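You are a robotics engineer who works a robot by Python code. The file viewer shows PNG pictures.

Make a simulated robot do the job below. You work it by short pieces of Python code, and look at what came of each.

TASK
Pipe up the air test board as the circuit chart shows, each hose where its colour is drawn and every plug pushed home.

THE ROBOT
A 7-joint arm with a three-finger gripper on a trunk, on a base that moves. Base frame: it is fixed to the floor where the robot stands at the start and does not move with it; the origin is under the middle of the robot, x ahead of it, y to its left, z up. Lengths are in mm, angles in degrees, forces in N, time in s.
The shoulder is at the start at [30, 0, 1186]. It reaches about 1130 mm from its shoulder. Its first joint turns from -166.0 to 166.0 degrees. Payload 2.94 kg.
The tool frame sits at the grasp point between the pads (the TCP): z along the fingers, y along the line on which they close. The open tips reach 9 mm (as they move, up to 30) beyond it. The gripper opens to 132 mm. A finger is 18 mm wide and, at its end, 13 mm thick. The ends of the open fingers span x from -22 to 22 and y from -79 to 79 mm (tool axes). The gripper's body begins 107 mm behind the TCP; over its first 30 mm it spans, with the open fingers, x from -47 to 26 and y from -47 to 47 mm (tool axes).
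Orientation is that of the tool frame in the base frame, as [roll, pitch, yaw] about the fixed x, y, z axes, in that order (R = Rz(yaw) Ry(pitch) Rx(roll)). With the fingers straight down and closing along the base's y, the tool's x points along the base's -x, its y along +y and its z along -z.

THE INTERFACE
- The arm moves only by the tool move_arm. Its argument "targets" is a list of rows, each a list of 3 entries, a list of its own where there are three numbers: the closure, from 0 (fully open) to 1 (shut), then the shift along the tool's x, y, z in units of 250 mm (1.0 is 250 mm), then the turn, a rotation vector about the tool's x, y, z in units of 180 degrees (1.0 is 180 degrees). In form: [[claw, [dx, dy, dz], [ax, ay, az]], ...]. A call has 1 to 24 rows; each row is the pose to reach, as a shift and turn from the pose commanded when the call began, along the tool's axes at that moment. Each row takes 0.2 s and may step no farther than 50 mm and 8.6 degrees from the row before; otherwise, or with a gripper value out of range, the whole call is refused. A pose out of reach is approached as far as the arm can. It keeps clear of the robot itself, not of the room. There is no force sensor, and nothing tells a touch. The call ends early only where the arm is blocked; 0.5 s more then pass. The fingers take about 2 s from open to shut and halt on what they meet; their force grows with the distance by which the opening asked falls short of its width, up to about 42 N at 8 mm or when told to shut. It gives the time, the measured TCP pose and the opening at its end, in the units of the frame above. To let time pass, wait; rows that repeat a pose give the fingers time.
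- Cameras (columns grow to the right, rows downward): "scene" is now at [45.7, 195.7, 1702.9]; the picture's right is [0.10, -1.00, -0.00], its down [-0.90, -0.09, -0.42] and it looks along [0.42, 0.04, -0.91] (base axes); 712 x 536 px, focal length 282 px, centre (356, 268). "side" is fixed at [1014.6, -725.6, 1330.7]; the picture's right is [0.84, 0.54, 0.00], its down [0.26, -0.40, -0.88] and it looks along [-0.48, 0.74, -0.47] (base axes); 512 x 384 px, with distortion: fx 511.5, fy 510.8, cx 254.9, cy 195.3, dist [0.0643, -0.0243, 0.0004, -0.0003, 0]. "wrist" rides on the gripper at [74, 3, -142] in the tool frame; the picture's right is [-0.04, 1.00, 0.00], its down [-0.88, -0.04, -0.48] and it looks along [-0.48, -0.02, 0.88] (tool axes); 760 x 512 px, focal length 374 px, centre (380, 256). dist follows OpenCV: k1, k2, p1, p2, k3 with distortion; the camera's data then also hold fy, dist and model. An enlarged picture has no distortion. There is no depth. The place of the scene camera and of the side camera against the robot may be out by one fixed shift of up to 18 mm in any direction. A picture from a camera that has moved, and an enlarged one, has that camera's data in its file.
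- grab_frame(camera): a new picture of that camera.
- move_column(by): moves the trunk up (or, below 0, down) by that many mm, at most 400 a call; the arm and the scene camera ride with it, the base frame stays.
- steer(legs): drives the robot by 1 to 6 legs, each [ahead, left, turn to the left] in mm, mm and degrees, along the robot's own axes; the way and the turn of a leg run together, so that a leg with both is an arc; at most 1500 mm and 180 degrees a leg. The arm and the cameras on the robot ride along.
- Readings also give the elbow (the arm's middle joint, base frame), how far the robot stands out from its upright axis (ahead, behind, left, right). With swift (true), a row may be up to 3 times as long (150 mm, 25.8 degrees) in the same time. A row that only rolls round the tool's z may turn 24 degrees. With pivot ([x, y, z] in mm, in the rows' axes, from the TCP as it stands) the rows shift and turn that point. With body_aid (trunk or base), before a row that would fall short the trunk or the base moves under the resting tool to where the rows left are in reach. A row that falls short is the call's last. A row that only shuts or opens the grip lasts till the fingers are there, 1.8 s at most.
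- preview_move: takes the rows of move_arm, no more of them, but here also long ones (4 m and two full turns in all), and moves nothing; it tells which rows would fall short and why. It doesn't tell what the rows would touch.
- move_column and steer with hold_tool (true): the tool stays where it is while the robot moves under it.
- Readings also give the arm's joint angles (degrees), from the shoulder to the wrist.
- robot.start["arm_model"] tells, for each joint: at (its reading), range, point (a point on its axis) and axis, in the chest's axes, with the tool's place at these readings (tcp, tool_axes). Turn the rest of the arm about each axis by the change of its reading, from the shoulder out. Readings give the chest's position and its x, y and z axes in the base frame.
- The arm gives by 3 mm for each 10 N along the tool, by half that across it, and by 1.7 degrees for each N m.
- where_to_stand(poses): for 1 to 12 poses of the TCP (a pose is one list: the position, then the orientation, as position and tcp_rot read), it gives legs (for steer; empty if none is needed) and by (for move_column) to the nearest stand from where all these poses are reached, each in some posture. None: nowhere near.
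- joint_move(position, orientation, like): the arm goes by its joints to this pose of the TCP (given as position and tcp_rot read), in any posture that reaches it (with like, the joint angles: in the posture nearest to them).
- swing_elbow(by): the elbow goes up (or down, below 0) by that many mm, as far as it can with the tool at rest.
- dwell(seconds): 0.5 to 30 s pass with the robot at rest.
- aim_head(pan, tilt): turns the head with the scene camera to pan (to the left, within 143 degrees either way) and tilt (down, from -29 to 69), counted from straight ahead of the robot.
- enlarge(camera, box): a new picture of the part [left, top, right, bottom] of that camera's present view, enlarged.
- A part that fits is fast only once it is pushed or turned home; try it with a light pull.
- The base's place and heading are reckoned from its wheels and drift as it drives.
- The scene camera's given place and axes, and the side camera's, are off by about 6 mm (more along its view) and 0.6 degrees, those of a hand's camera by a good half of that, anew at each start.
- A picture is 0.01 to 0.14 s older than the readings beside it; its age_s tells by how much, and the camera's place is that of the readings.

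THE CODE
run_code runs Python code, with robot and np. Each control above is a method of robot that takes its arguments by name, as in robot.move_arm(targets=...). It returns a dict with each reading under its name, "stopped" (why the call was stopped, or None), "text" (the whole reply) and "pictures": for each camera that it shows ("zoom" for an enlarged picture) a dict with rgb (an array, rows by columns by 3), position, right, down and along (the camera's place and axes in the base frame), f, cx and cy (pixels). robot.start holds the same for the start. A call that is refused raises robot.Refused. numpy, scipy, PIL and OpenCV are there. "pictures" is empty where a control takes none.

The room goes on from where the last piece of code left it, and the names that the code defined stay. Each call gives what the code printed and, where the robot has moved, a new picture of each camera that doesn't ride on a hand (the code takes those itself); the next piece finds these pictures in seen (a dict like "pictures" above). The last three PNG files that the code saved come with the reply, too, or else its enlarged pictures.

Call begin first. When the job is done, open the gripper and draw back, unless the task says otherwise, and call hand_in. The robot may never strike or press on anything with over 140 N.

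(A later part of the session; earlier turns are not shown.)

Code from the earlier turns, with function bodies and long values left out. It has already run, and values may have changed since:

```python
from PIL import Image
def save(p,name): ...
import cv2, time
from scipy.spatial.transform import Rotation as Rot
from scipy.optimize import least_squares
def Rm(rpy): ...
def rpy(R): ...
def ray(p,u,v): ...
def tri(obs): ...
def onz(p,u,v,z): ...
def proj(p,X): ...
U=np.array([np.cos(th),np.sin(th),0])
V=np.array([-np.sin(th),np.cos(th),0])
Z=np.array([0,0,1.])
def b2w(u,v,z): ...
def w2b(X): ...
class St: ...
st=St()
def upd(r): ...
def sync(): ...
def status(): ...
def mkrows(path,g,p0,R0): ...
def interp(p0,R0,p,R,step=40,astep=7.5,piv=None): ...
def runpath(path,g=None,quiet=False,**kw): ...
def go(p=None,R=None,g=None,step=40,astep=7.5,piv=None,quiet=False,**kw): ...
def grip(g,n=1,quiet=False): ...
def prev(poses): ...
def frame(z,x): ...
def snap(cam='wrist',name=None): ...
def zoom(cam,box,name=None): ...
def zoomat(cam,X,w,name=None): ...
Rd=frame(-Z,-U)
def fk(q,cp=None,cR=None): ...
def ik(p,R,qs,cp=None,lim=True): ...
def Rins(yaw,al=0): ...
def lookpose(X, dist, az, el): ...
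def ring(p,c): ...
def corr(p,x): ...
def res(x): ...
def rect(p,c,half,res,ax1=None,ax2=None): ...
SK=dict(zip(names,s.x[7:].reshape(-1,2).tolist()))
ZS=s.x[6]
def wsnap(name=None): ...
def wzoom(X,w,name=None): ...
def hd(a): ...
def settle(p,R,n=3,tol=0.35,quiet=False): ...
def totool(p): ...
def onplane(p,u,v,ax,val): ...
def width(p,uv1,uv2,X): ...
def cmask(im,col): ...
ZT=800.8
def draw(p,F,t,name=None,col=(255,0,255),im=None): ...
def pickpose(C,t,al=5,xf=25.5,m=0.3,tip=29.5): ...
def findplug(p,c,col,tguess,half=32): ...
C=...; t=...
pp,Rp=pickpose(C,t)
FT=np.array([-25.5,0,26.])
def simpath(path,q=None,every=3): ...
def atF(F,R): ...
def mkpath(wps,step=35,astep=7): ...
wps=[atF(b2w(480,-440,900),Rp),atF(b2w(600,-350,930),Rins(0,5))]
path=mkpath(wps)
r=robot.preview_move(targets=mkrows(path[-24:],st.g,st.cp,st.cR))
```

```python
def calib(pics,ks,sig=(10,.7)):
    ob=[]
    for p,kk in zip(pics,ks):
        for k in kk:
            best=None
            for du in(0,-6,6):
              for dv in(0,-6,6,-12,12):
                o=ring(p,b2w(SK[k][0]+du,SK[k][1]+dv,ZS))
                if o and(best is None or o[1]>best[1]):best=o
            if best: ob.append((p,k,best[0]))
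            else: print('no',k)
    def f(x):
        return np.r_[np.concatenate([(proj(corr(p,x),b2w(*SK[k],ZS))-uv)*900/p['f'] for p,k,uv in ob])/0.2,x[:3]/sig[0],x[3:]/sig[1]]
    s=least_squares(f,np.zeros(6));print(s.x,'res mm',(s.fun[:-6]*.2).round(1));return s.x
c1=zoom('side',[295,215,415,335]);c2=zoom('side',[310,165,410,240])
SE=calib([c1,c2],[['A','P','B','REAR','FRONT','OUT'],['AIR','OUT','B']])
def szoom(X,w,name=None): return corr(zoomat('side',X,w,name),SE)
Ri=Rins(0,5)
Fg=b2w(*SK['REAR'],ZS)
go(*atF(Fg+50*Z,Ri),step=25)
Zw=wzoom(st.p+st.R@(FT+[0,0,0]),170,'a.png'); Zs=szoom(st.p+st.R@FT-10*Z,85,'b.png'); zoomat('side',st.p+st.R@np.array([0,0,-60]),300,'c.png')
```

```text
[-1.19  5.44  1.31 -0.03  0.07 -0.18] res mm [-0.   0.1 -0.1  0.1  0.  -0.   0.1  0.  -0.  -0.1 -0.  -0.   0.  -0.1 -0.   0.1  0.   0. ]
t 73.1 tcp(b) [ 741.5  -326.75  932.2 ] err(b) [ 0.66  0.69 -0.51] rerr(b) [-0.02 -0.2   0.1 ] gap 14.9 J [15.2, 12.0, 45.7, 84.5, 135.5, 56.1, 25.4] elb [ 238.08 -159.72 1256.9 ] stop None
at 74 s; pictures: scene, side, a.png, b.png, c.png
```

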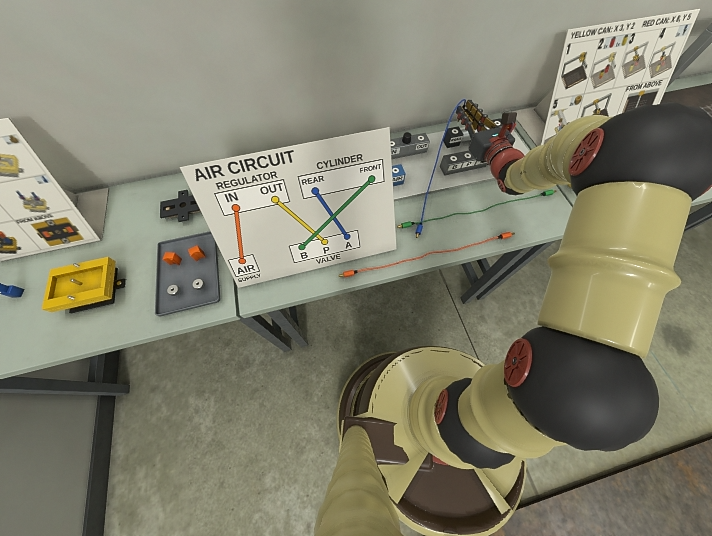

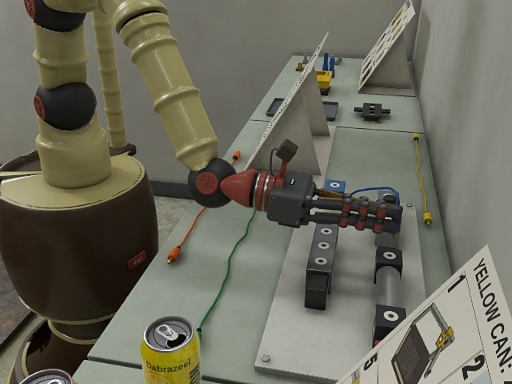

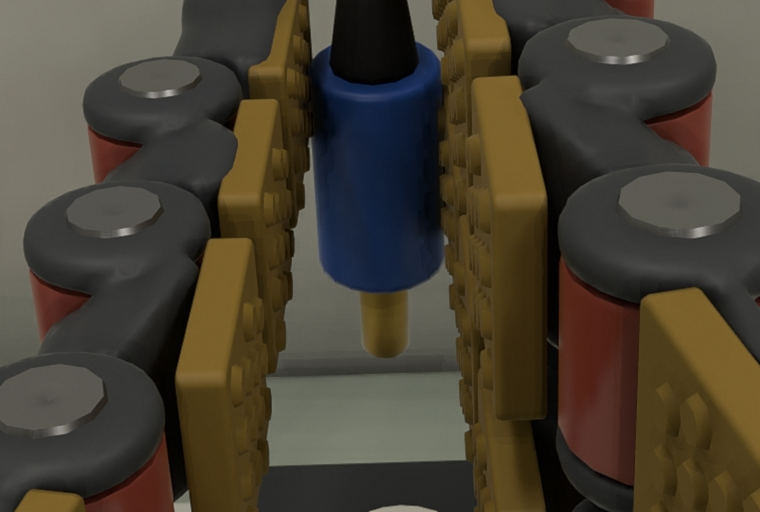

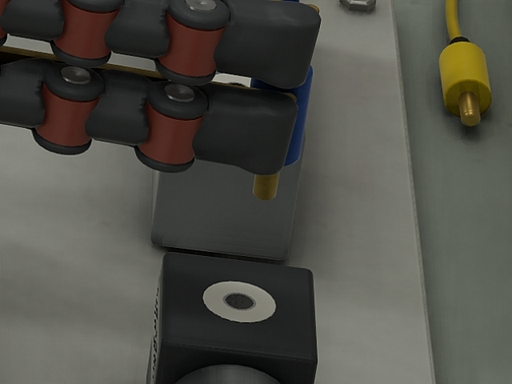

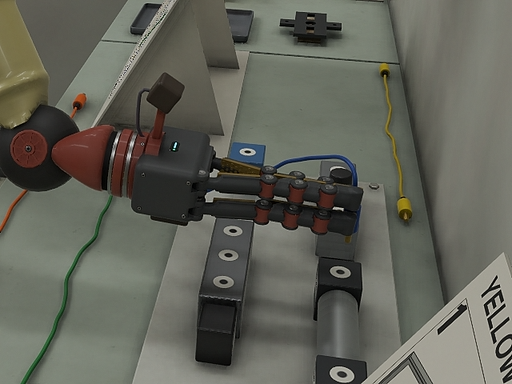

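```python
RP=7.45
def model_pts(F,t):
    a=np.cross(t,[0.3,0.9,0.1]);a/=np.linalg.norm(a);b=np.cross(t,a);ph=np.linspace(0,2*np.pi,120,endpoint=False)
    c=np.outer(np.cos(ph),a)+np.outer(np.sin(ph),b)
    parts={'body':[(0,RP-0.9),(-0.3,RP-0.3),(-0.9,RP),(-25.1,RP),(-25.7,RP-.3),(-26,RP-.9)],'tip':[(0,2.9),(12.6,2.9),(13.5,2.4),(14,1.6)],'rel':[(-26,4.7),(-36,3.3)]}
    return {k:np.vstack([F+s*t+r*c for s,r in v]) for k,v in parts.items()}
def draw(p,F,t,name=None,col=(255,0,255),im=None):
    im=p['rgb'].copy() if im is None else im
    for k,P in model_pts(F,t).items():
        h=cv2.convexHull((proj(p,P)-.5).astype('float32'))
        cv2.polylines(im,[(h*16).astype('int32')],True,col,1,cv2.LINE_AA,4)
    if name: Image.fromarray(im).save(name)
    return im
def fitplug(ob,F0,t0,wt=0.02):
    # ob: list of (picture, part, [(u,v) silhouette points])
    a=np.cross(t0,[0.3,0.9,0.1]);a/=np.linalg.norm(a);b=np.cross(t0,a)
    def un(x):
        t=t0+np.radians(x[3])*a+np.radians(x[4])*b;return F0+x[:3],t/np.linalg.norm(t)
    def f(x):
        F,t=un(x);M=model_pts(F,t);r=[]
        for p,part,pts in ob:
            uv=proj(p,M[part]);h=uv[cv2.convexHull(uv.astype('float32'),returnPoints=False)[:,0]]
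            e=np.roll(h,-1,0)-h;n=np.stack([e[:,1],-e[:,0]],1);n/=np.linalg.norm(n,axis=1)[:,None]+1e-9
            if ((h.mean(0)-h)*n).sum(1).mean()>0:n=-n
            sc=np.linalg.norm(F-p['position'])/p['f']
            for q in pts: r.append(((np.array(q)-h)*n).sum(1).max()*sc)
        return np.r_[r,x[:3]*0.02,x[3:]*wt]
    s=least_squares(f,np.zeros(5),diff_step=None,x_scale=1,method='lm');print('fit res',s.fun[:-5].round(1));return un(s.x)
F,tt=fitplug([(Zw,'body',[(312,75),(316,170),(320,255),(444,255),(381,292),(433,47)]),(Zw,'tip',[(360,310),(408,310),(385,358)]),(Zs,'tip',[(254,180),(279,180),(264,200)]),(Zs,'body',[(312,78),(302,152)])],st.p+st.R@FT,-Z)
print('F',w2b(F),'axis',w2b(tt),'in tool',st.R.T@(F-st.p),st.R.T@tt)
draw(Zw,F,tt,'a.png');Image.fromarray(cv2.resize(draw(Zs,F,tt),None,fx=1.5,fy=1.5)).save('b.png')
```

```text
fit res [-0.   0.1  0.1 -0.3 -0.1  0.4  0.1 -0.1 -0.3  0.4  0.1  0.7 -0.2  0.2]
F [ 766.56 -327.24  903.12] axis [ 0.01  0.02 -1.  ] in tool [-26.88   0.53  27.41] [-1.   -0.02  0.09]
at 74 s; pictures: a.png, b.png
```

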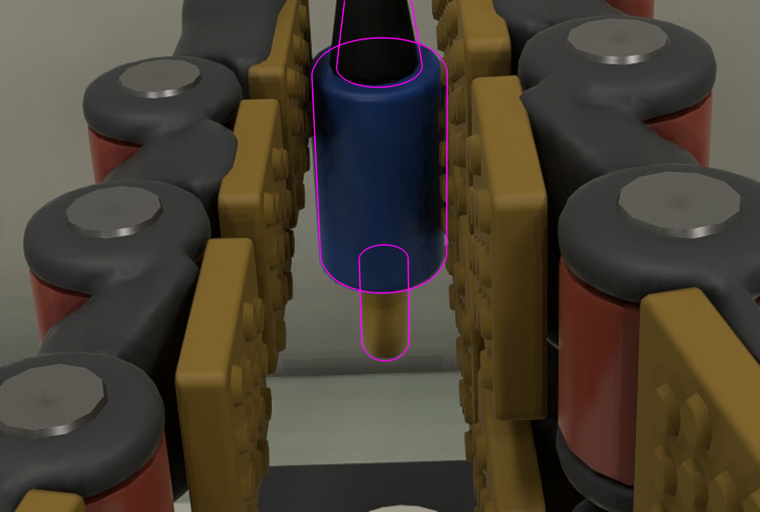

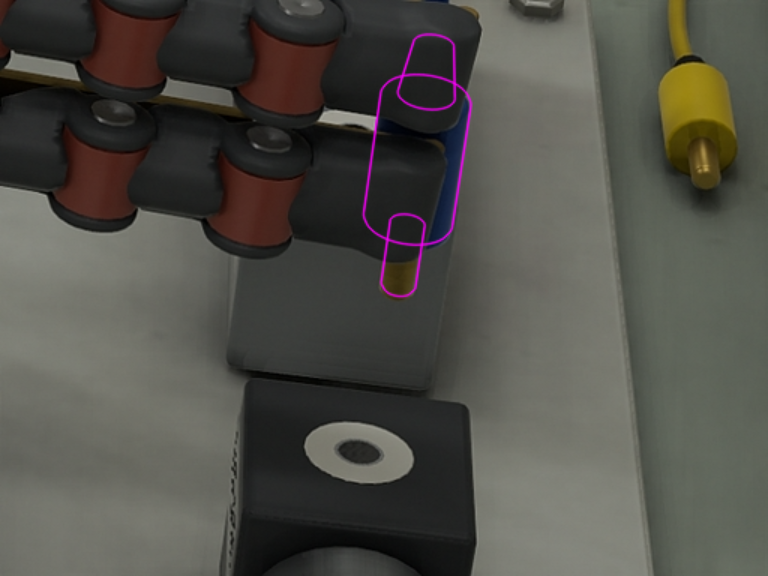

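```python
FT=st.R.T@(F-st.p);TT=st.R.T@tt
go(st.cp+(Fg+17*Z-F),step=15)
def look2(Fg,ww=130,sw=85):
    global Zw,Zs
    Zw=wzoom(Fg+12*Z,ww); Zs=szoom(Fg+10*Z,sw)
    save(Zw,'a.png');Image.fromarray(cv2.resize(Zs['rgb'],None,fx=1.5,fy=1.5,interpolation=cv2.INTER_CUBIC)).save('b.png')
look2(Fg); zoomat('side',st.p+st.R@np.array([0,0,-60]),220,'c.png')
print('F',w2b(st.p+st.R@FT))
for p in (Zw,Zs):
    o=ring(p,Fg);print(o and (w2b(o[2]),o[1]))
```

```text
t 74.8 tcp(b) [ 738.1  -326.98  901.1 ] err(b) [-0.69  0.65 -0.53] rerr(b) [-0.06 -0.1   0.1 ] gap 14.9 J [15.5, 14.3, 47.3, 83.6, 136.6, 58.3, 23.0] elb [ 250.6  -167.66 1240.3 ] stop None
F [ 763.12 -327.5   871.97]
None
None
at 75 s; pictures: scene, side, a.png, b.png, c.png
```

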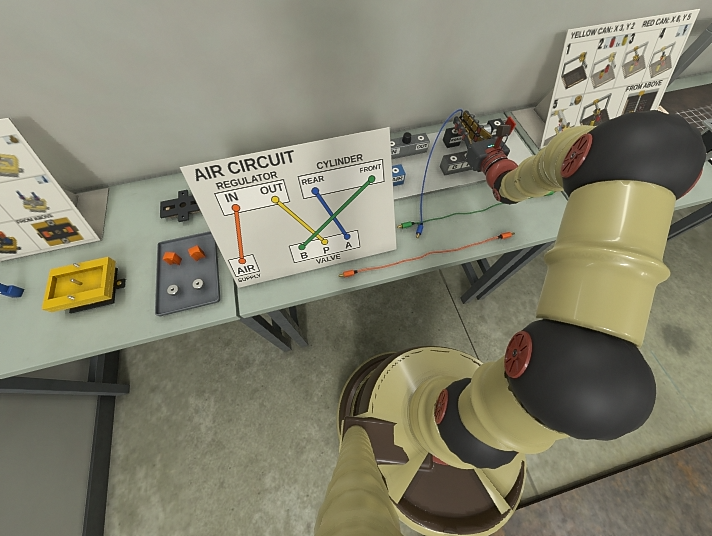

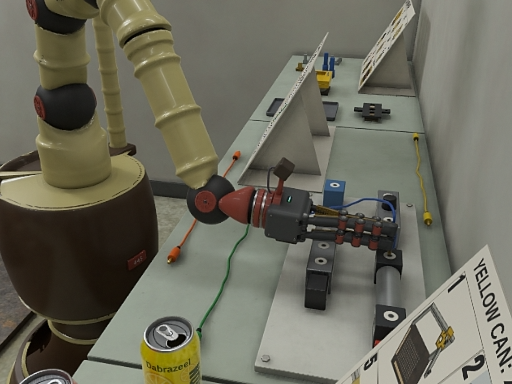

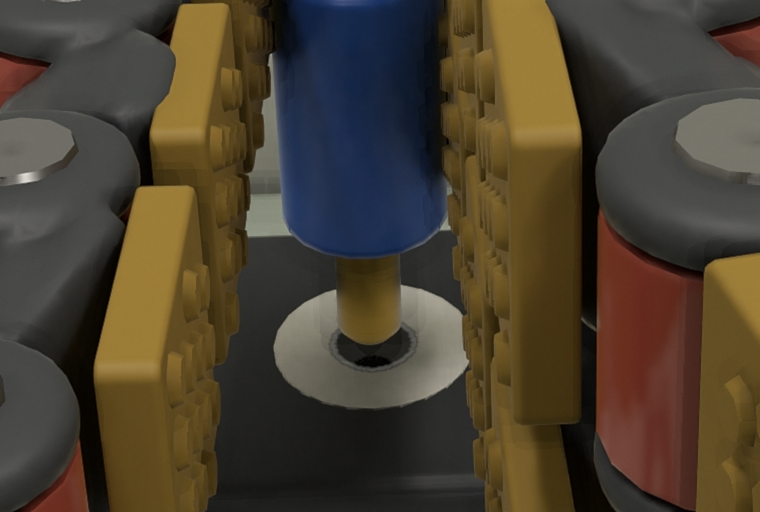

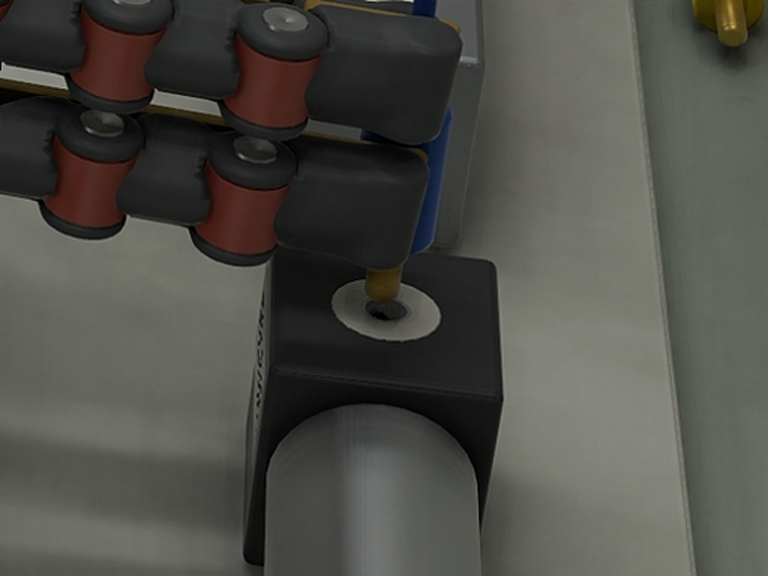

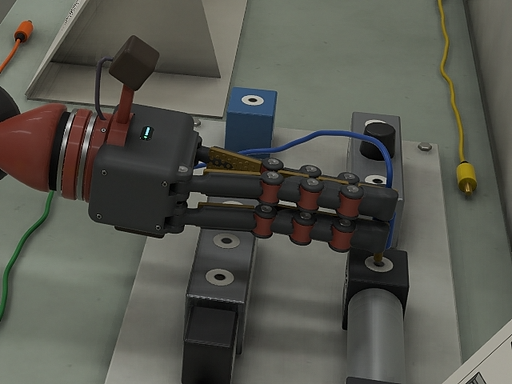

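```python
def anchor(p,uv,X):
    o,d=ray(p,*uv);q=dict(p);e=X-o;q['position']=o+(e-d*(e@d));return q
def offset(Fg,sw,tw,ss,ts,k=1.5):
    a=anchor(Zw,sw,Fg);b=anchor(Zs,np.array(ss)/k,Fg)
    X,e=tri([(a,*tw),(b,*(np.array(ts)/k))]);print('tip ball rel. to port',w2b(X-Fg),e);return X-Fg
d=offset(Fg,(373,346),(369,315),(386,310),(383,286))
go(st.cp-d*[1,1,0])
for i in range(4): go(st.cp-3*Z); print('  Fz',round((st.p+st.R@FT)[2]-ZS,1))
look2(Fg)
```

```text
tip ball rel. to port [-1.16  0.24  4.73] [0.09, 0.09]
t 76.0 tcp(b) [ 741.07 -328.19  900.3 ] err(b) [ 1.12 -0.31 -1.33] rerr(b) [-0.03 -0.2   0.1 ] gap 14.9 J [15.3, 14.3, 47.3, 83.5, 136.8, 58.2, 23.0] elb [ 250.6  -167.66 1240.3 ] stop None
t 76.4 tcp(b) [ 740.06 -327.17  898.2 ] err(b) [ 0.1   0.7  -0.43] rerr(b) [-0.03 -0.2   0.  ] gap 14.9 J [15.3, 14.6, 47.4, 83.3, 136.9, 58.4, 22.8] elb [ 250.09 -169.6  1242.  ] stop None
  Fz 14.1
t 77.0 tcp(b) [ 739.49 -328.99  895.5 ] err(b) [-0.46 -1.12 -0.13] rerr(b) [-0.02 -0.4   0.3 ] gap 14.9 J [15.4, 15.0, 47.5, 83.1, 136.9, 58.7, 22.6] elb [ 252.03 -170.42 1236.  ] stop None
  Fz 11.5
t 77.4 tcp(b) [ 740.38 -328.04  894.6 ] err(b) [ 0.42 -0.16  1.97] rerr(b) [-0.07 -0.4   0.  ] gap 14.9 J [15.3, 15.2, 47.6, 82.9, 137.1, 58.7, 22.4] elb [ 251.73 -169.78 1236.7 ] stop None
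  Fz 10.6
t 77.9 tcp(b) [ 740.25 -328.1   891.1 ] err(b) [ 0.3  -0.22  1.47] rerr(b) [ 0.03 -0.3   0.2 ] gap 14.9 J [15.4, 15.6, 47.7, 82.7, 137.0, 58.9, 22.4] elb [ 253.1  -174.44 1236.7 ] stop None
  Fz 7.0
at 78 s; pictures: scene, side, a.png, b.png
```

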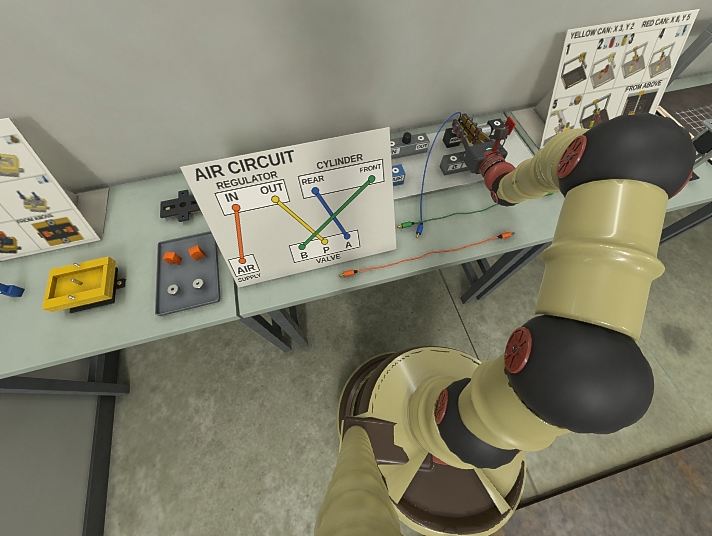

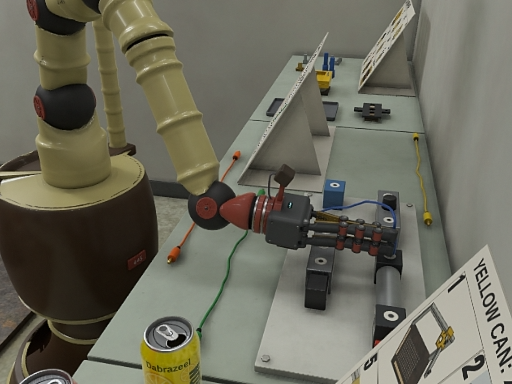

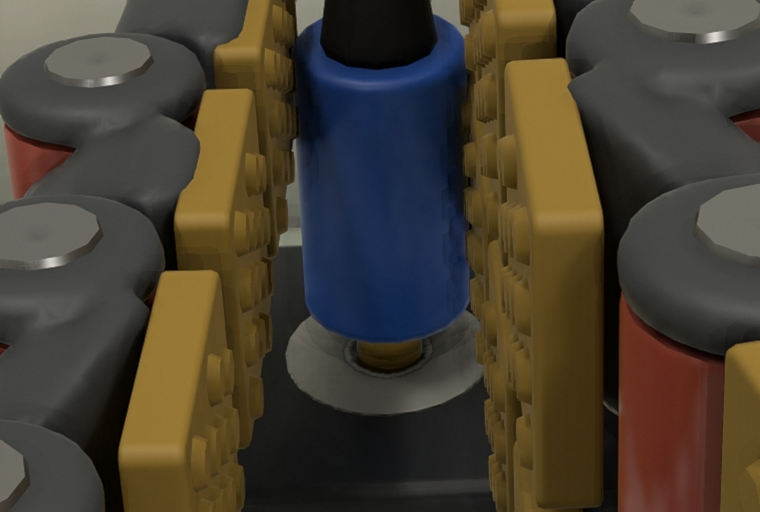

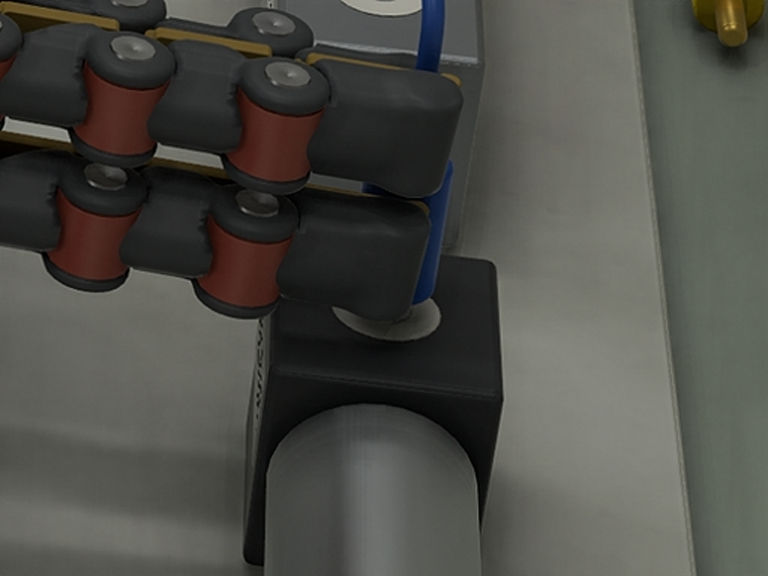

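```python
ims=[]
for i in range(5):
    go(st.cp-2*Z); print('  Fz',round((st.p+st.R@FT)[2]-ZS,1))
    ims.append(cv2.resize(zoom('wrist',[320,200,440,330])['rgb'],None,fx=.6,fy=.6))
    if (st.p-st.cp)[2]>6: break
look2(Fg)
Image.fromarray(np.hstack([i[:,130:330] for i in ims])).save('c.png')
```

```text
t 78.3 tcp(b) [ 740.8  -327.77  890.8 ] err(b) [0.84 0.11 3.17] rerr(b) [-0.03 -0.4   0.1 ] gap 14.9 J [15.3, 15.7, 47.8, 82.6, 137.2, 59.0, 22.2] elb [ 254.54 -171.99 1234.7 ] stop None
  Fz 6.8
t 78.7 tcp(b) [ 739.78 -328.78  889.9 ] err(b) [-0.17 -0.9   4.27] rerr(b) [-0.01 -0.6   0.2 ] gap 14.9 J [15.4, 16.0, 47.8, 82.5, 137.2, 59.3, 22.2] elb [ 257.57 -174.18 1230.4 ] stop None
  Fz 6.0
t 79.2 tcp(b) [ 741.28 -328.48  887.  ] err(b) [ 1.33 -0.61  3.37] rerr(b) [ 0.03 -0.8   0.4 ] gap 14.9 J [15.4, 16.3, 47.8, 82.2, 137.2, 59.6, 22.2] elb [ 258.67 -175.23 1231.  ] stop None
  Fz 3.1
t 79.6 tcp(b) [ 741.73 -328.43  886.5 ] err(b) [ 1.77 -0.56  4.87] rerr(b) [-0.06 -1.1   0.1 ] gap 14.9 J [15.3, 16.4, 47.9, 82.1, 137.5, 59.7, 21.9] elb [ 257.94 -172.61 1231.  ] stop None
  Fz 2.8
t 80.0 tcp(b) [ 740.93 -328.56  887.1 ] err(b) [ 0.98 -0.69  7.47] rerr(b) [-0.05 -1.2   0.2 ] gap 14.9 J [15.4, 16.6, 47.9, 81.9, 137.5, 60.0, 21.9] elb [ 258.47 -175.79 1228.8 ] stop None
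  Fz 3.4
at 80 s; pictures: scene, side, a.png, b.png, c.png
```

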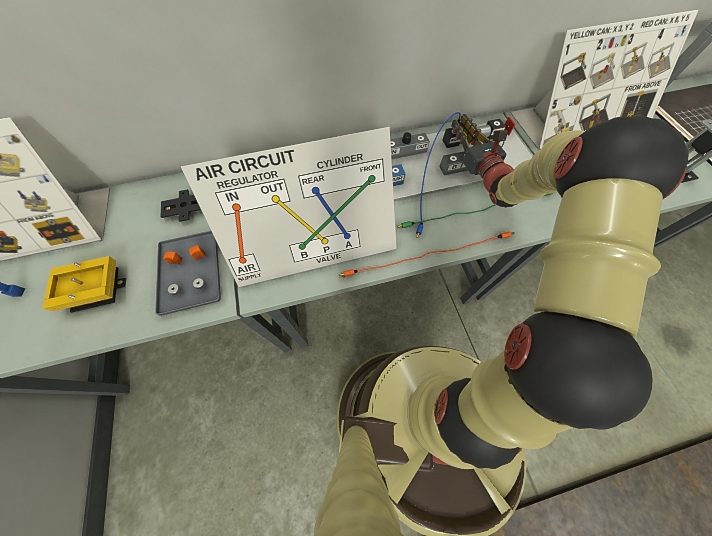

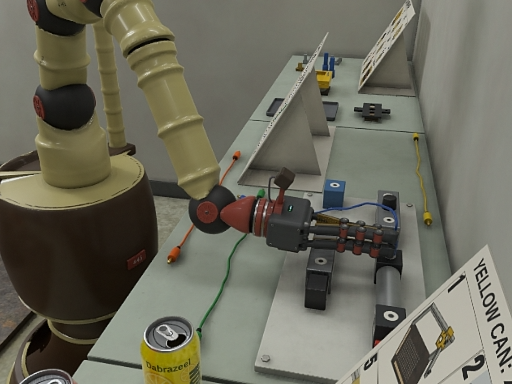

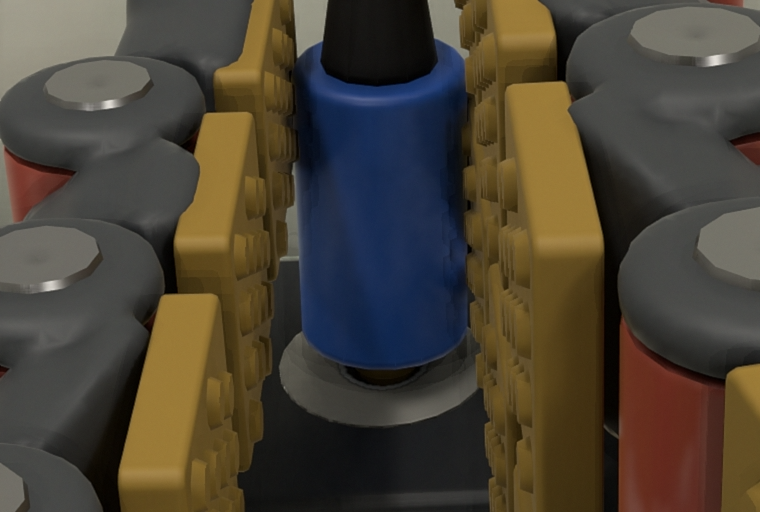

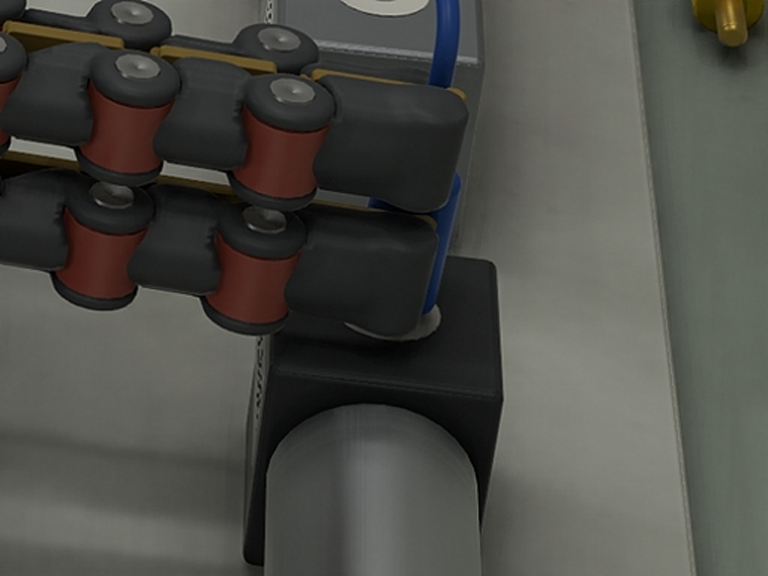

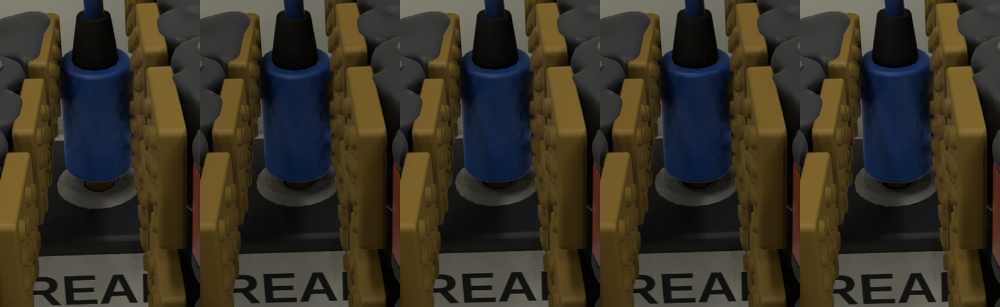

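```python
Rc=Rot.from_rotvec(np.radians(1.0)*V).as_matrix()@st.cR
Fc=st.cp+st.cR@FT
go(*atF(Fc-1.0*U+0.3*V,Rc))
ims=[]
def shot(): ims.append(cv2.resize(zoom('wrist',[320,200,440,330])['rgb'],None,fx=.9,fy=.9)[:,220:470])
shot()
for i in range(3):
    go(st.cp-1.5*Z); print('  Fz',round((st.p+st.R@FT)[2]-ZS,1)); shot()
look2(Fg)
Image.fromarray(np.hstack(ims)).save('c.png')
```

```text
t 80.5 tcp(b) [ 743.14 -327.78  886.  ] err(b) [ 3.67 -0.21  5.94] rerr(b) [-0.02 -0.9   0.3 ] gap 14.9 J [15.4, 16.4, 47.5, 82.1, 136.7, 58.6, 22.5] elb [ 253.64 -175.28 1230.6 ] stop None
t 80.8 tcp(b) [ 743.04 -327.75  885.8 ] err(b) [ 3.58 -0.17  7.24] rerr(b) [-0.09 -0.9   0.3 ] gap 14.9 J [15.4, 16.4, 47.6, 82.1, 136.8, 58.8, 22.3] elb [ 253.64 -175.28 1230.6 ] stop None
  Fz 1.5
t 81.4 tcp(b) [ 741.57 -329.44  884.7 ] err(b) [ 2.1  -1.86  7.64] rerr(b) [-0.18 -1.3   0.21] gap 14.9 J [15.3, 16.5, 47.8, 82.1, 137.2, 59.0, 22.0] elb [ 258.23 -174.42 1229.7 ] stop None
  Fz 0.6
t 81.7 tcp(b) [ 741.44 -329.5   884.5 ] err(b) [ 1.97 -1.92  8.94] rerr(b) [-0.15 -1.5   0.21] gap 14.9 J [15.3, 16.7, 47.8, 81.9, 137.1, 59.2, 22.0] elb [ 253.58 -176.33 1229.4 ] stop None
  Fz 0.5
at 82 s; pictures: scene, side, a.png, b.png, c.png
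```

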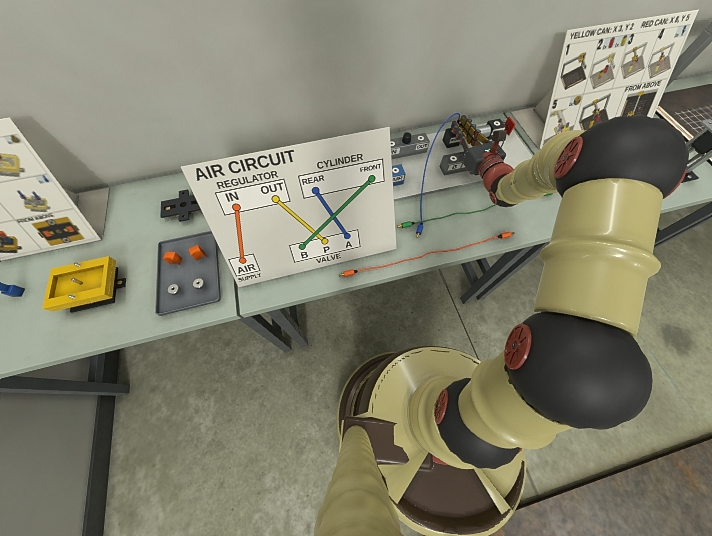

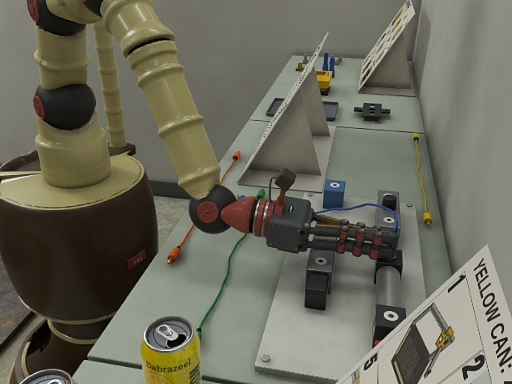

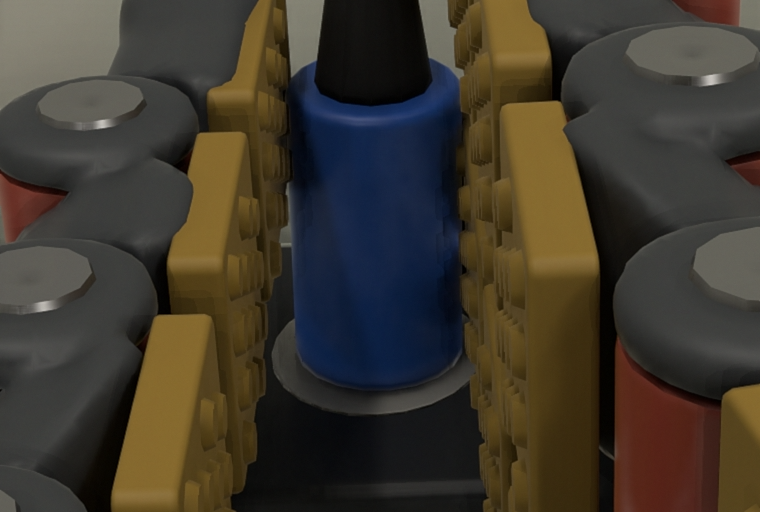

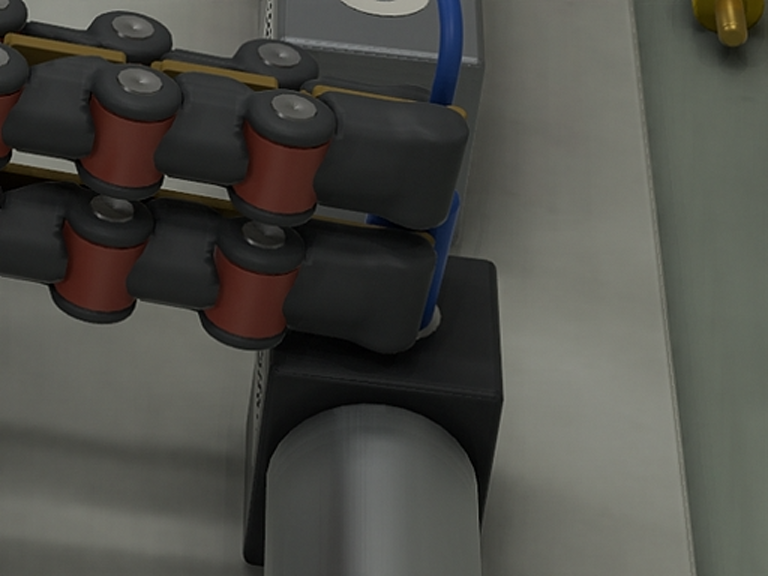

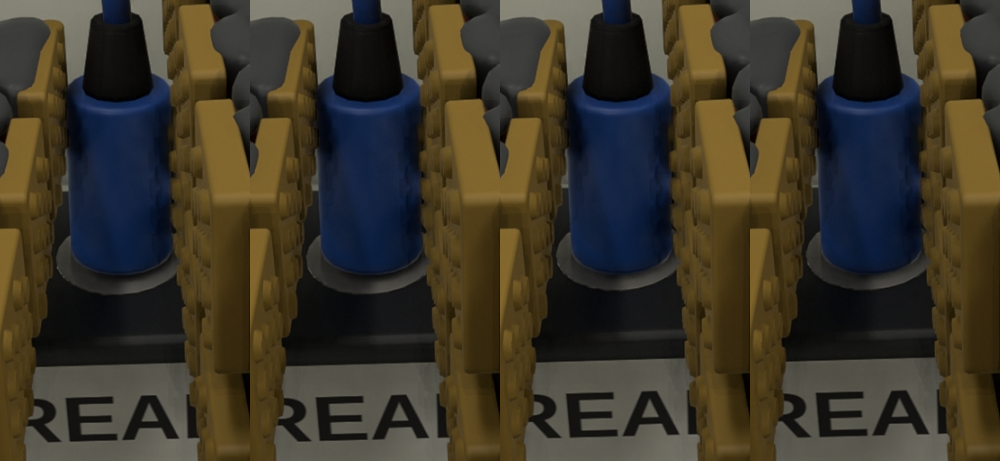

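```python
print(st.last['chest axes'],st.last['chest position'])
ims=[]
def shot():
    z=zoom('wrist',[345,262,420,312]);ims.append(z['rgb'][60:460,180:580])
shot()
for i in range(2):
    go(st.cp-1.5*Z); print('  Fz',round((st.p+st.R@FT)[2]-ZS,1),st.last['chest axes'][2]); shot()
Image.fromarray(np.clip(np.hstack(ims)*1.8,0,255).astype('uint8')).save('c.png')
```

```text
[[1.0, 0.0, -0.0025], [0.0, 1.0, -0.0002], [0.0025, 0.0002, 1.0]] [2.6, 0.4, 954.5]
t 82.0 tcp(b) [ 741.38 -329.37  884.5 ] err(b) [ 1.91 -1.79 10.44] rerr(b) [-0.2  -1.61  0.31] gap 14.9 J [15.3, 16.7, 47.8, 81.9, 137.2, 59.3, 21.9] elb [ 253.58 -176.33 1229.4 ] stop None
  Fz 0.6 [0.0022, 0.0001, 1.0]
t 82.4 tcp(b) [ 741.25 -329.43  884.3 ] err(b) [ 1.78 -1.85 11.74] rerr(b) [-0.21 -1.71  0.31] gap 14.9 J [15.4, 16.9, 47.9, 81.7, 137.2, 59.6, 21.8] elb [ 260.58 -177.   1229.2 ] stop None
  Fz 0.4 [0.0016, 0.0003, 1.0]
at 82 s; pictures: scene, side, c.png
```

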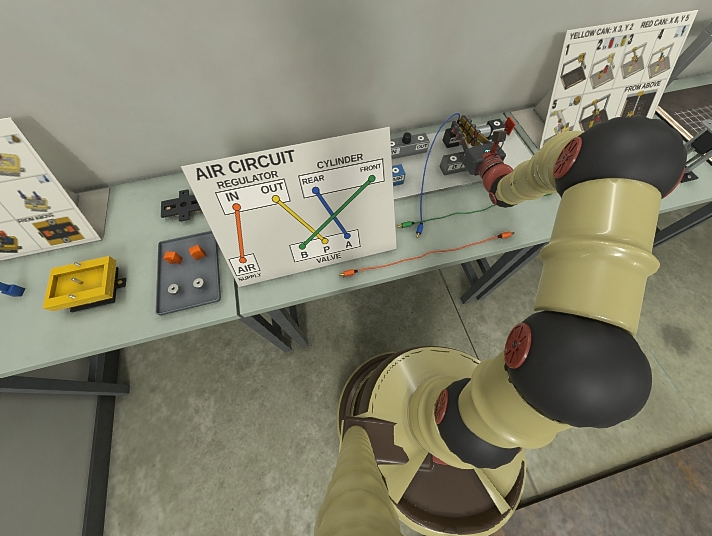

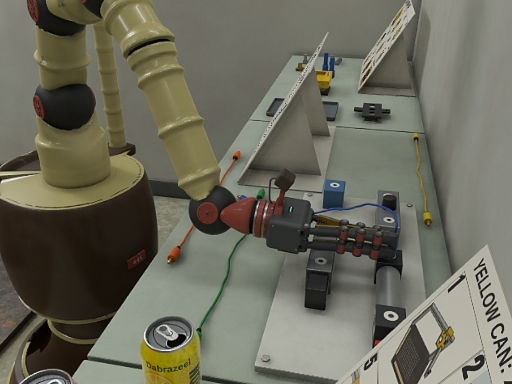

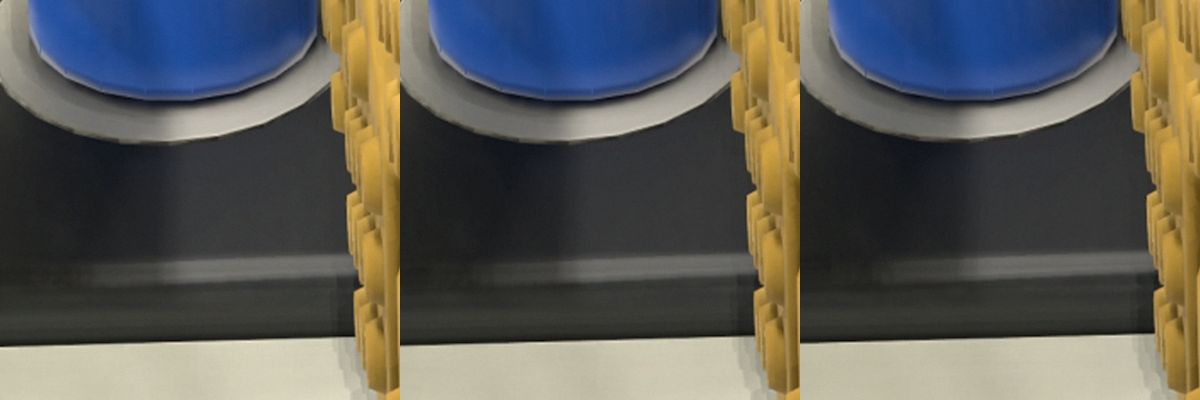

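```python
ims=[]
Rc=Rot.from_rotvec(np.radians(-0.7)*V).as_matrix()@st.cR
go(*atF(st.cp+st.cR@FT+11*Z+1.0*U-0.5*V,Rc)); shot()
go(st.cp+2.5*Z); shot()
go(st.cp-2.5*Z)
grip(0.80,1); shot()
Image.fromarray(np.clip(np.hstack(ims)*1.8,0,255).astype('uint8')).save('c.png')
go(st.cp+3*Z-40*U,step=15)
look2(Fg,sw=70)
```

```text
t 83.1 tcp(b) [ 741.28 -329.33  884.5 ] err(b) [ 1.18 -1.26  1.24] rerr(b) [ 0.07 -0.6   0.1 ] gap 14.9 J [15.3, 16.2, 47.9, 82.4, 137.6, 59.1, 21.9] elb [ 257.22 -172.24 1232.9 ] stop None
t 83.5 tcp(b) [ 741.25 -329.43  884.6 ] err(b) [ 1.14 -1.35 -1.16] rerr(b) [ 0.19 -0.3  -0.01] gap 14.9 J [15.3, 16.1, 47.8, 82.5, 137.4, 58.9, 22.2] elb [ 256.99 -172.58 1233.3 ] stop None
t 83.9 tcp(b) [ 741.16 -329.39  884.6 ] err(b) [ 1.05 -1.32  1.34] rerr(b) [ 0.13 -0.2  -0.11] gap 14.9 J [15.3, 16.1, 47.9, 82.5, 137.4, 59.0, 22.1] elb [ 256.99 -172.58 1233.3 ] stop None
t 84.9 tcp(b) [ 741.25 -328.57  883.3 ] err(b) [ 1.14 -0.5   0.04] rerr(b) [ 0.26 -0.21 -0.11] gap 26.2 J [15.3, 16.1, 47.8, 82.5, 137.3, 58.8, 22.3] elb [ 256.99 -172.58 1233.3 ] stop None
t 85.9 tcp(b) [ 701.31 -327.87  886.1 ] err(b) [ 1.2   0.2  -0.16] rerr(b) [ 0.25 -0.21 -0.11] gap 26.2 J [17.9, 11.9, 49.5, 87.3, 135.4, 61.3, 21.6] elb [ 236.81 -174.39 1242.1 ] stop None
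at 86 s; pictures: scene, side, c.png, a.png, b.png
```

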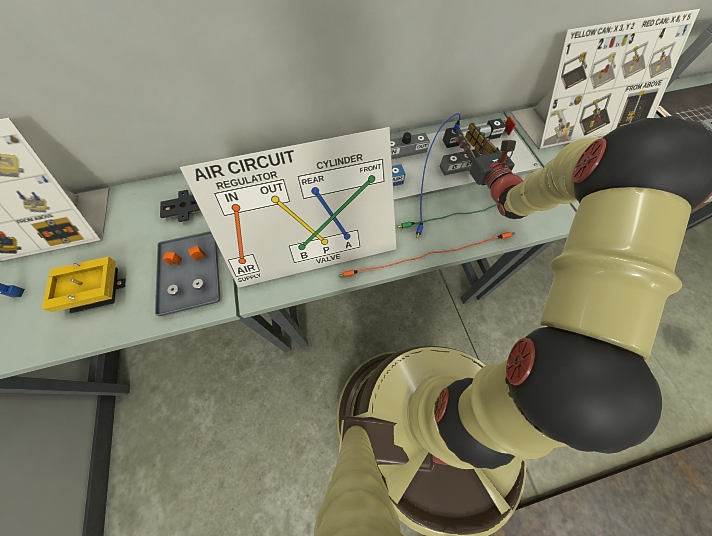

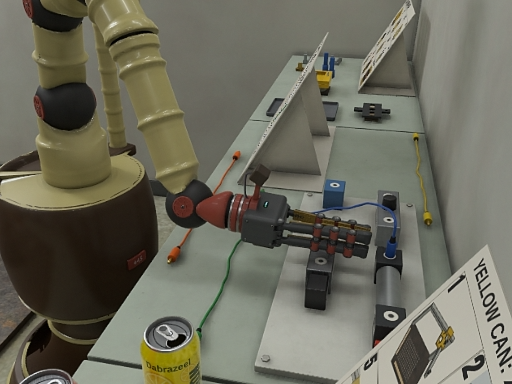

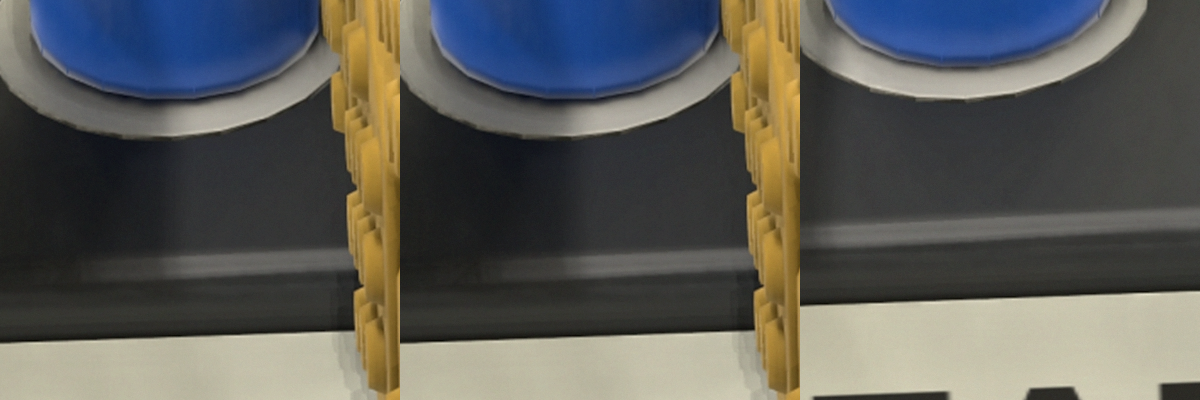

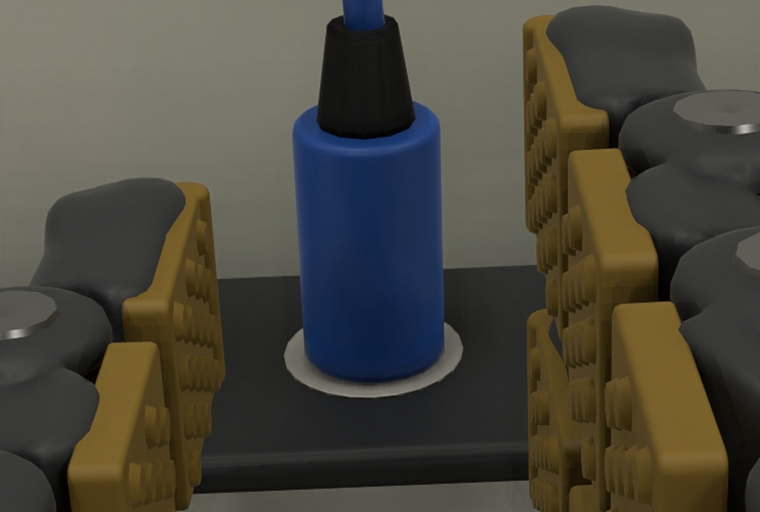

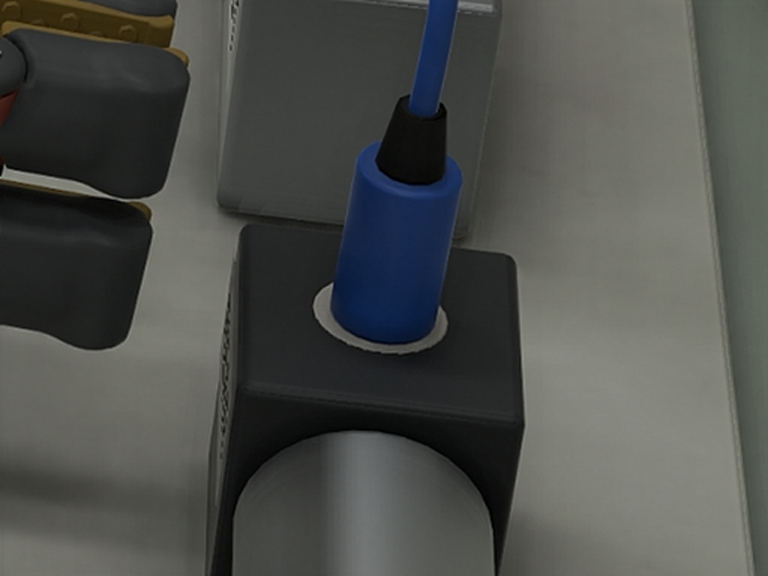

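```python
FT=np.array([-26.,0,27.])
wps=[atF(b2w(690,-345,900),Ri),atF(b2w(600,-360,940),Ri),atF(b2w(500,-400,940),frame(-Z,V)),(b2w(470,-260,980),Rd)]
runpath(mkpath(wps),g=0.6)
go(b2w(490,-170,950),Rd)
W=wsnap('a.png')
Za=wzoom(b2w(475,-120,808),240,'b.png')
```

```text
t 93.7 tcp(b) [ 471.54 -258.98  980.1 ] err(b) [1.54 1.02 0.1 ] rerr(b) [-0.   0.1  0. ] gap 52.7 J [9.1, -2.9, 24.2, 91.6, 0.1, 67.0, -29.4] elb [ 123.84  -61.27 1375.4 ] stop None
t 94.8 tcp(b) [ 491.82 -169.56  949.9 ] err(b) [ 1.82  0.44 -0.1 ] rerr(b) [-0.  -0.1 -0.3] gap 52.7 J [-1.3, -5.2, 26.4, 95.8, 0.0, 62.7, -18.8] elb [ 121.99  -43.21 1371.3 ] stop None
at 95 s; pictures: scene, side, a.png, b.png
```

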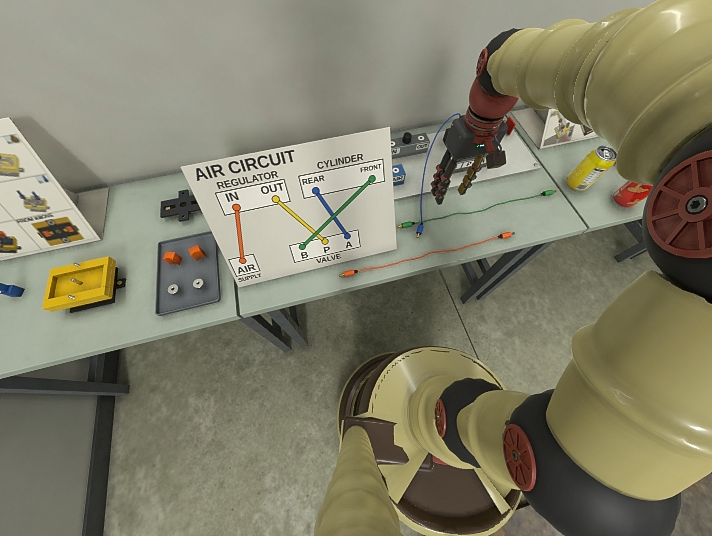

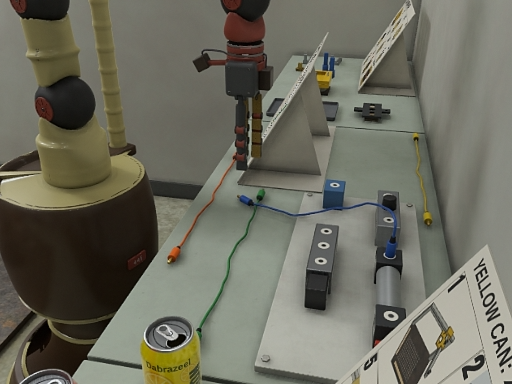

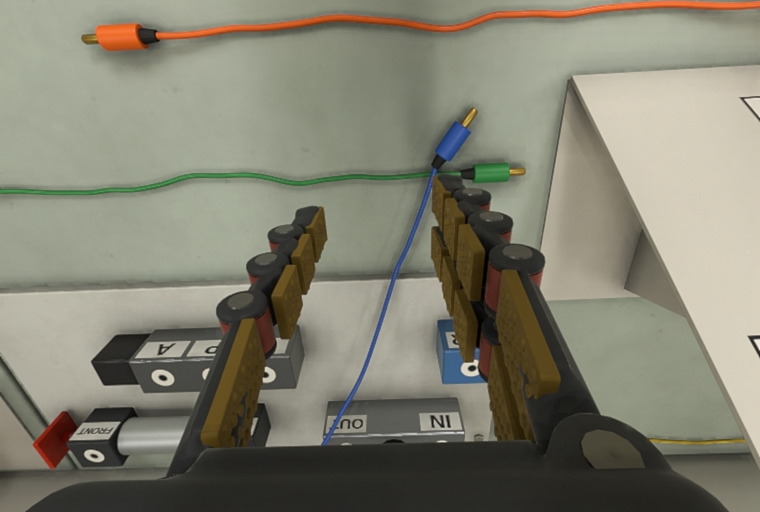

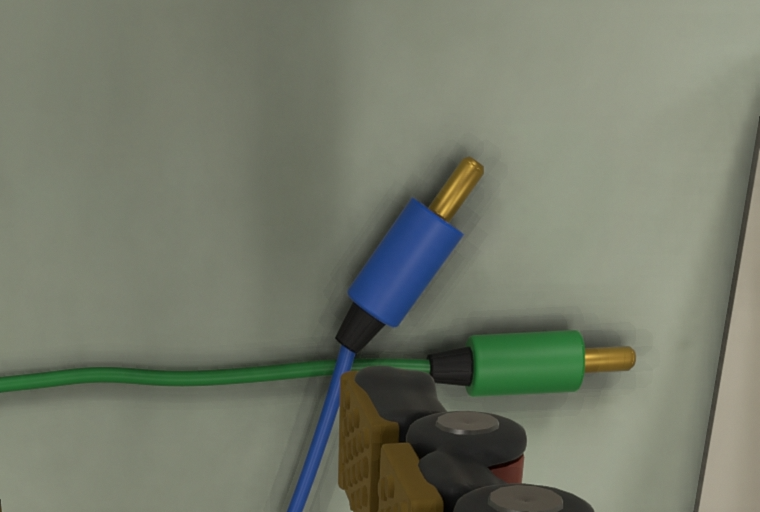

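```python
RP=7.4
C,t=findplug(Za,onz(Za,405,262,ZT+RP),'blue',hd(145))
Cg,tg=findplug(Za,onz(Za,527,362,ZT+RP),'green',V)
def topview(p,c,half,res=0.2):
    im,g,uv=rect(p,c,half,res);return np.ascontiguousarray(im[::-1,::-1]),(lambda X:np.array([(half-(X-c)@V)/res,(half-(X-c)@U)/res]))
def footprint(im,px,p,R,gap,col=(255,0,0)):
    for x0,x1,s in((-22,-4,1),(4,22,1),(-9,9,-1)):
        P=[p+R@np.array([x,s*y,29.5]) for x,y in((x0,gap/2),(x1,gap/2),(x1,gap/2+13),(x0,gap/2+13))]
        cv2.polylines(im,[np.array([px(q) for q in P]).astype('int32')],True,col,1,cv2.LINE_AA)
im,px=topview(Za,C,60)
R1=frame(-Z,t);p1=C+13*t-R1@np.array([0,0,22.4]);footprint(im,px,p1,R1,21)
Image.fromarray(im).save('a.png')
```

```text
plug centre [ 477.17 -114.53  808.2 ] heading 144.8 size 26.8 15.0
plug centre [502.06 -84.51 808.2 ] heading 90.0 size 28.3 14.7
at 95 s; pictures: a.png
```

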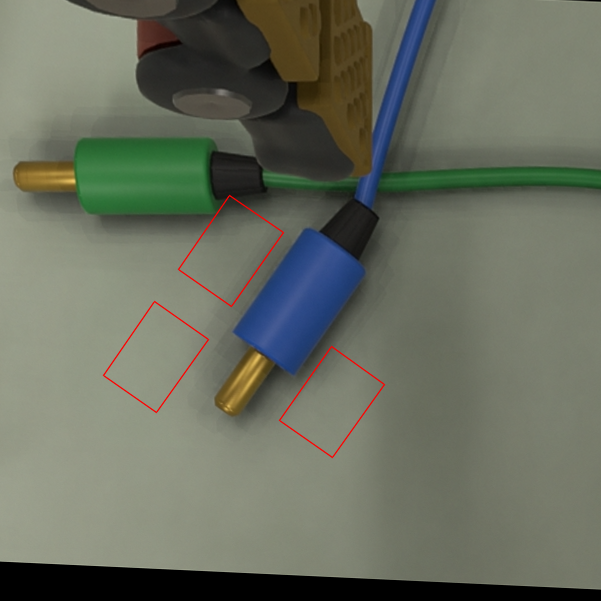

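```python
ZT=801.0
def G(gap): return 1-gap/131.5
def descend(pp,Rp,hs=(14,9,5),press=0.3):
    offs=[]
    for h in hs:
        off=np.mean(offs,0) if offs else st.p-st.cp
        go(pp+h*Z-off,Rp,quiet=True);offs.append(st.p-st.cp)
    off=np.mean(offs,0);go(pp-press*Z-off,Rp,quiet=True)
    print('descended: miss',w2b(st.p-pp),'offs',w2b(off),'now',w2b(st.p-st.cp))
R1=frame(-Z,t);p1=C+13*t;p1[2]=ZT+29.5+0.5
go(p1+60*Z,R1,g=G(22))
go(p1+22*Z,R1)
Za=wzoom(C,200);C,t=findplug(Za,C,'blue',t);draw(Za,C+13*t,t,'a.png')
R1=frame(-Z,t);p1=C+13*t;p1[2]=ZT+29.5+0.5
descend(p1,R1,press=0)
Za=wzoom(C,200,'b.png')
```

```text
t 96.9 tcp(b) [ 468.75 -108.57  889.  ] err(b) [ 2.2  -1.54 -2.  ] rerr(b) [-0.    0.    0.12] gap 22.4 J [-7.6, -8.8, 31.0, 103.7, 0.1, 53.9, 22.4] elb [ 115.94  -29.88 1367.9 ] stop None
t 97.7 tcp(b) [ 469.45 -107.55  853.1 ] err(b) [ 2.9  -0.52  0.1 ] rerr(b) [-0.    0.    0.12] gap 22.4 J [-7.7, -7.2, 33.3, 104.5, 0.1, 49.2, 22.4] elb [ 131.43  -34.12 1359.6 ] stop None
plug centre [ 480.42 -114.25  808.2 ] heading 145.9 size 30.0 14.5
descended: miss [ 0.08 -0.37 -0.1 ] offs [ 2.57 -0.9  -0.23] now [ 2.64 -1.27 -0.33]
at 100 s; pictures: scene, side, a.png, b.png
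```

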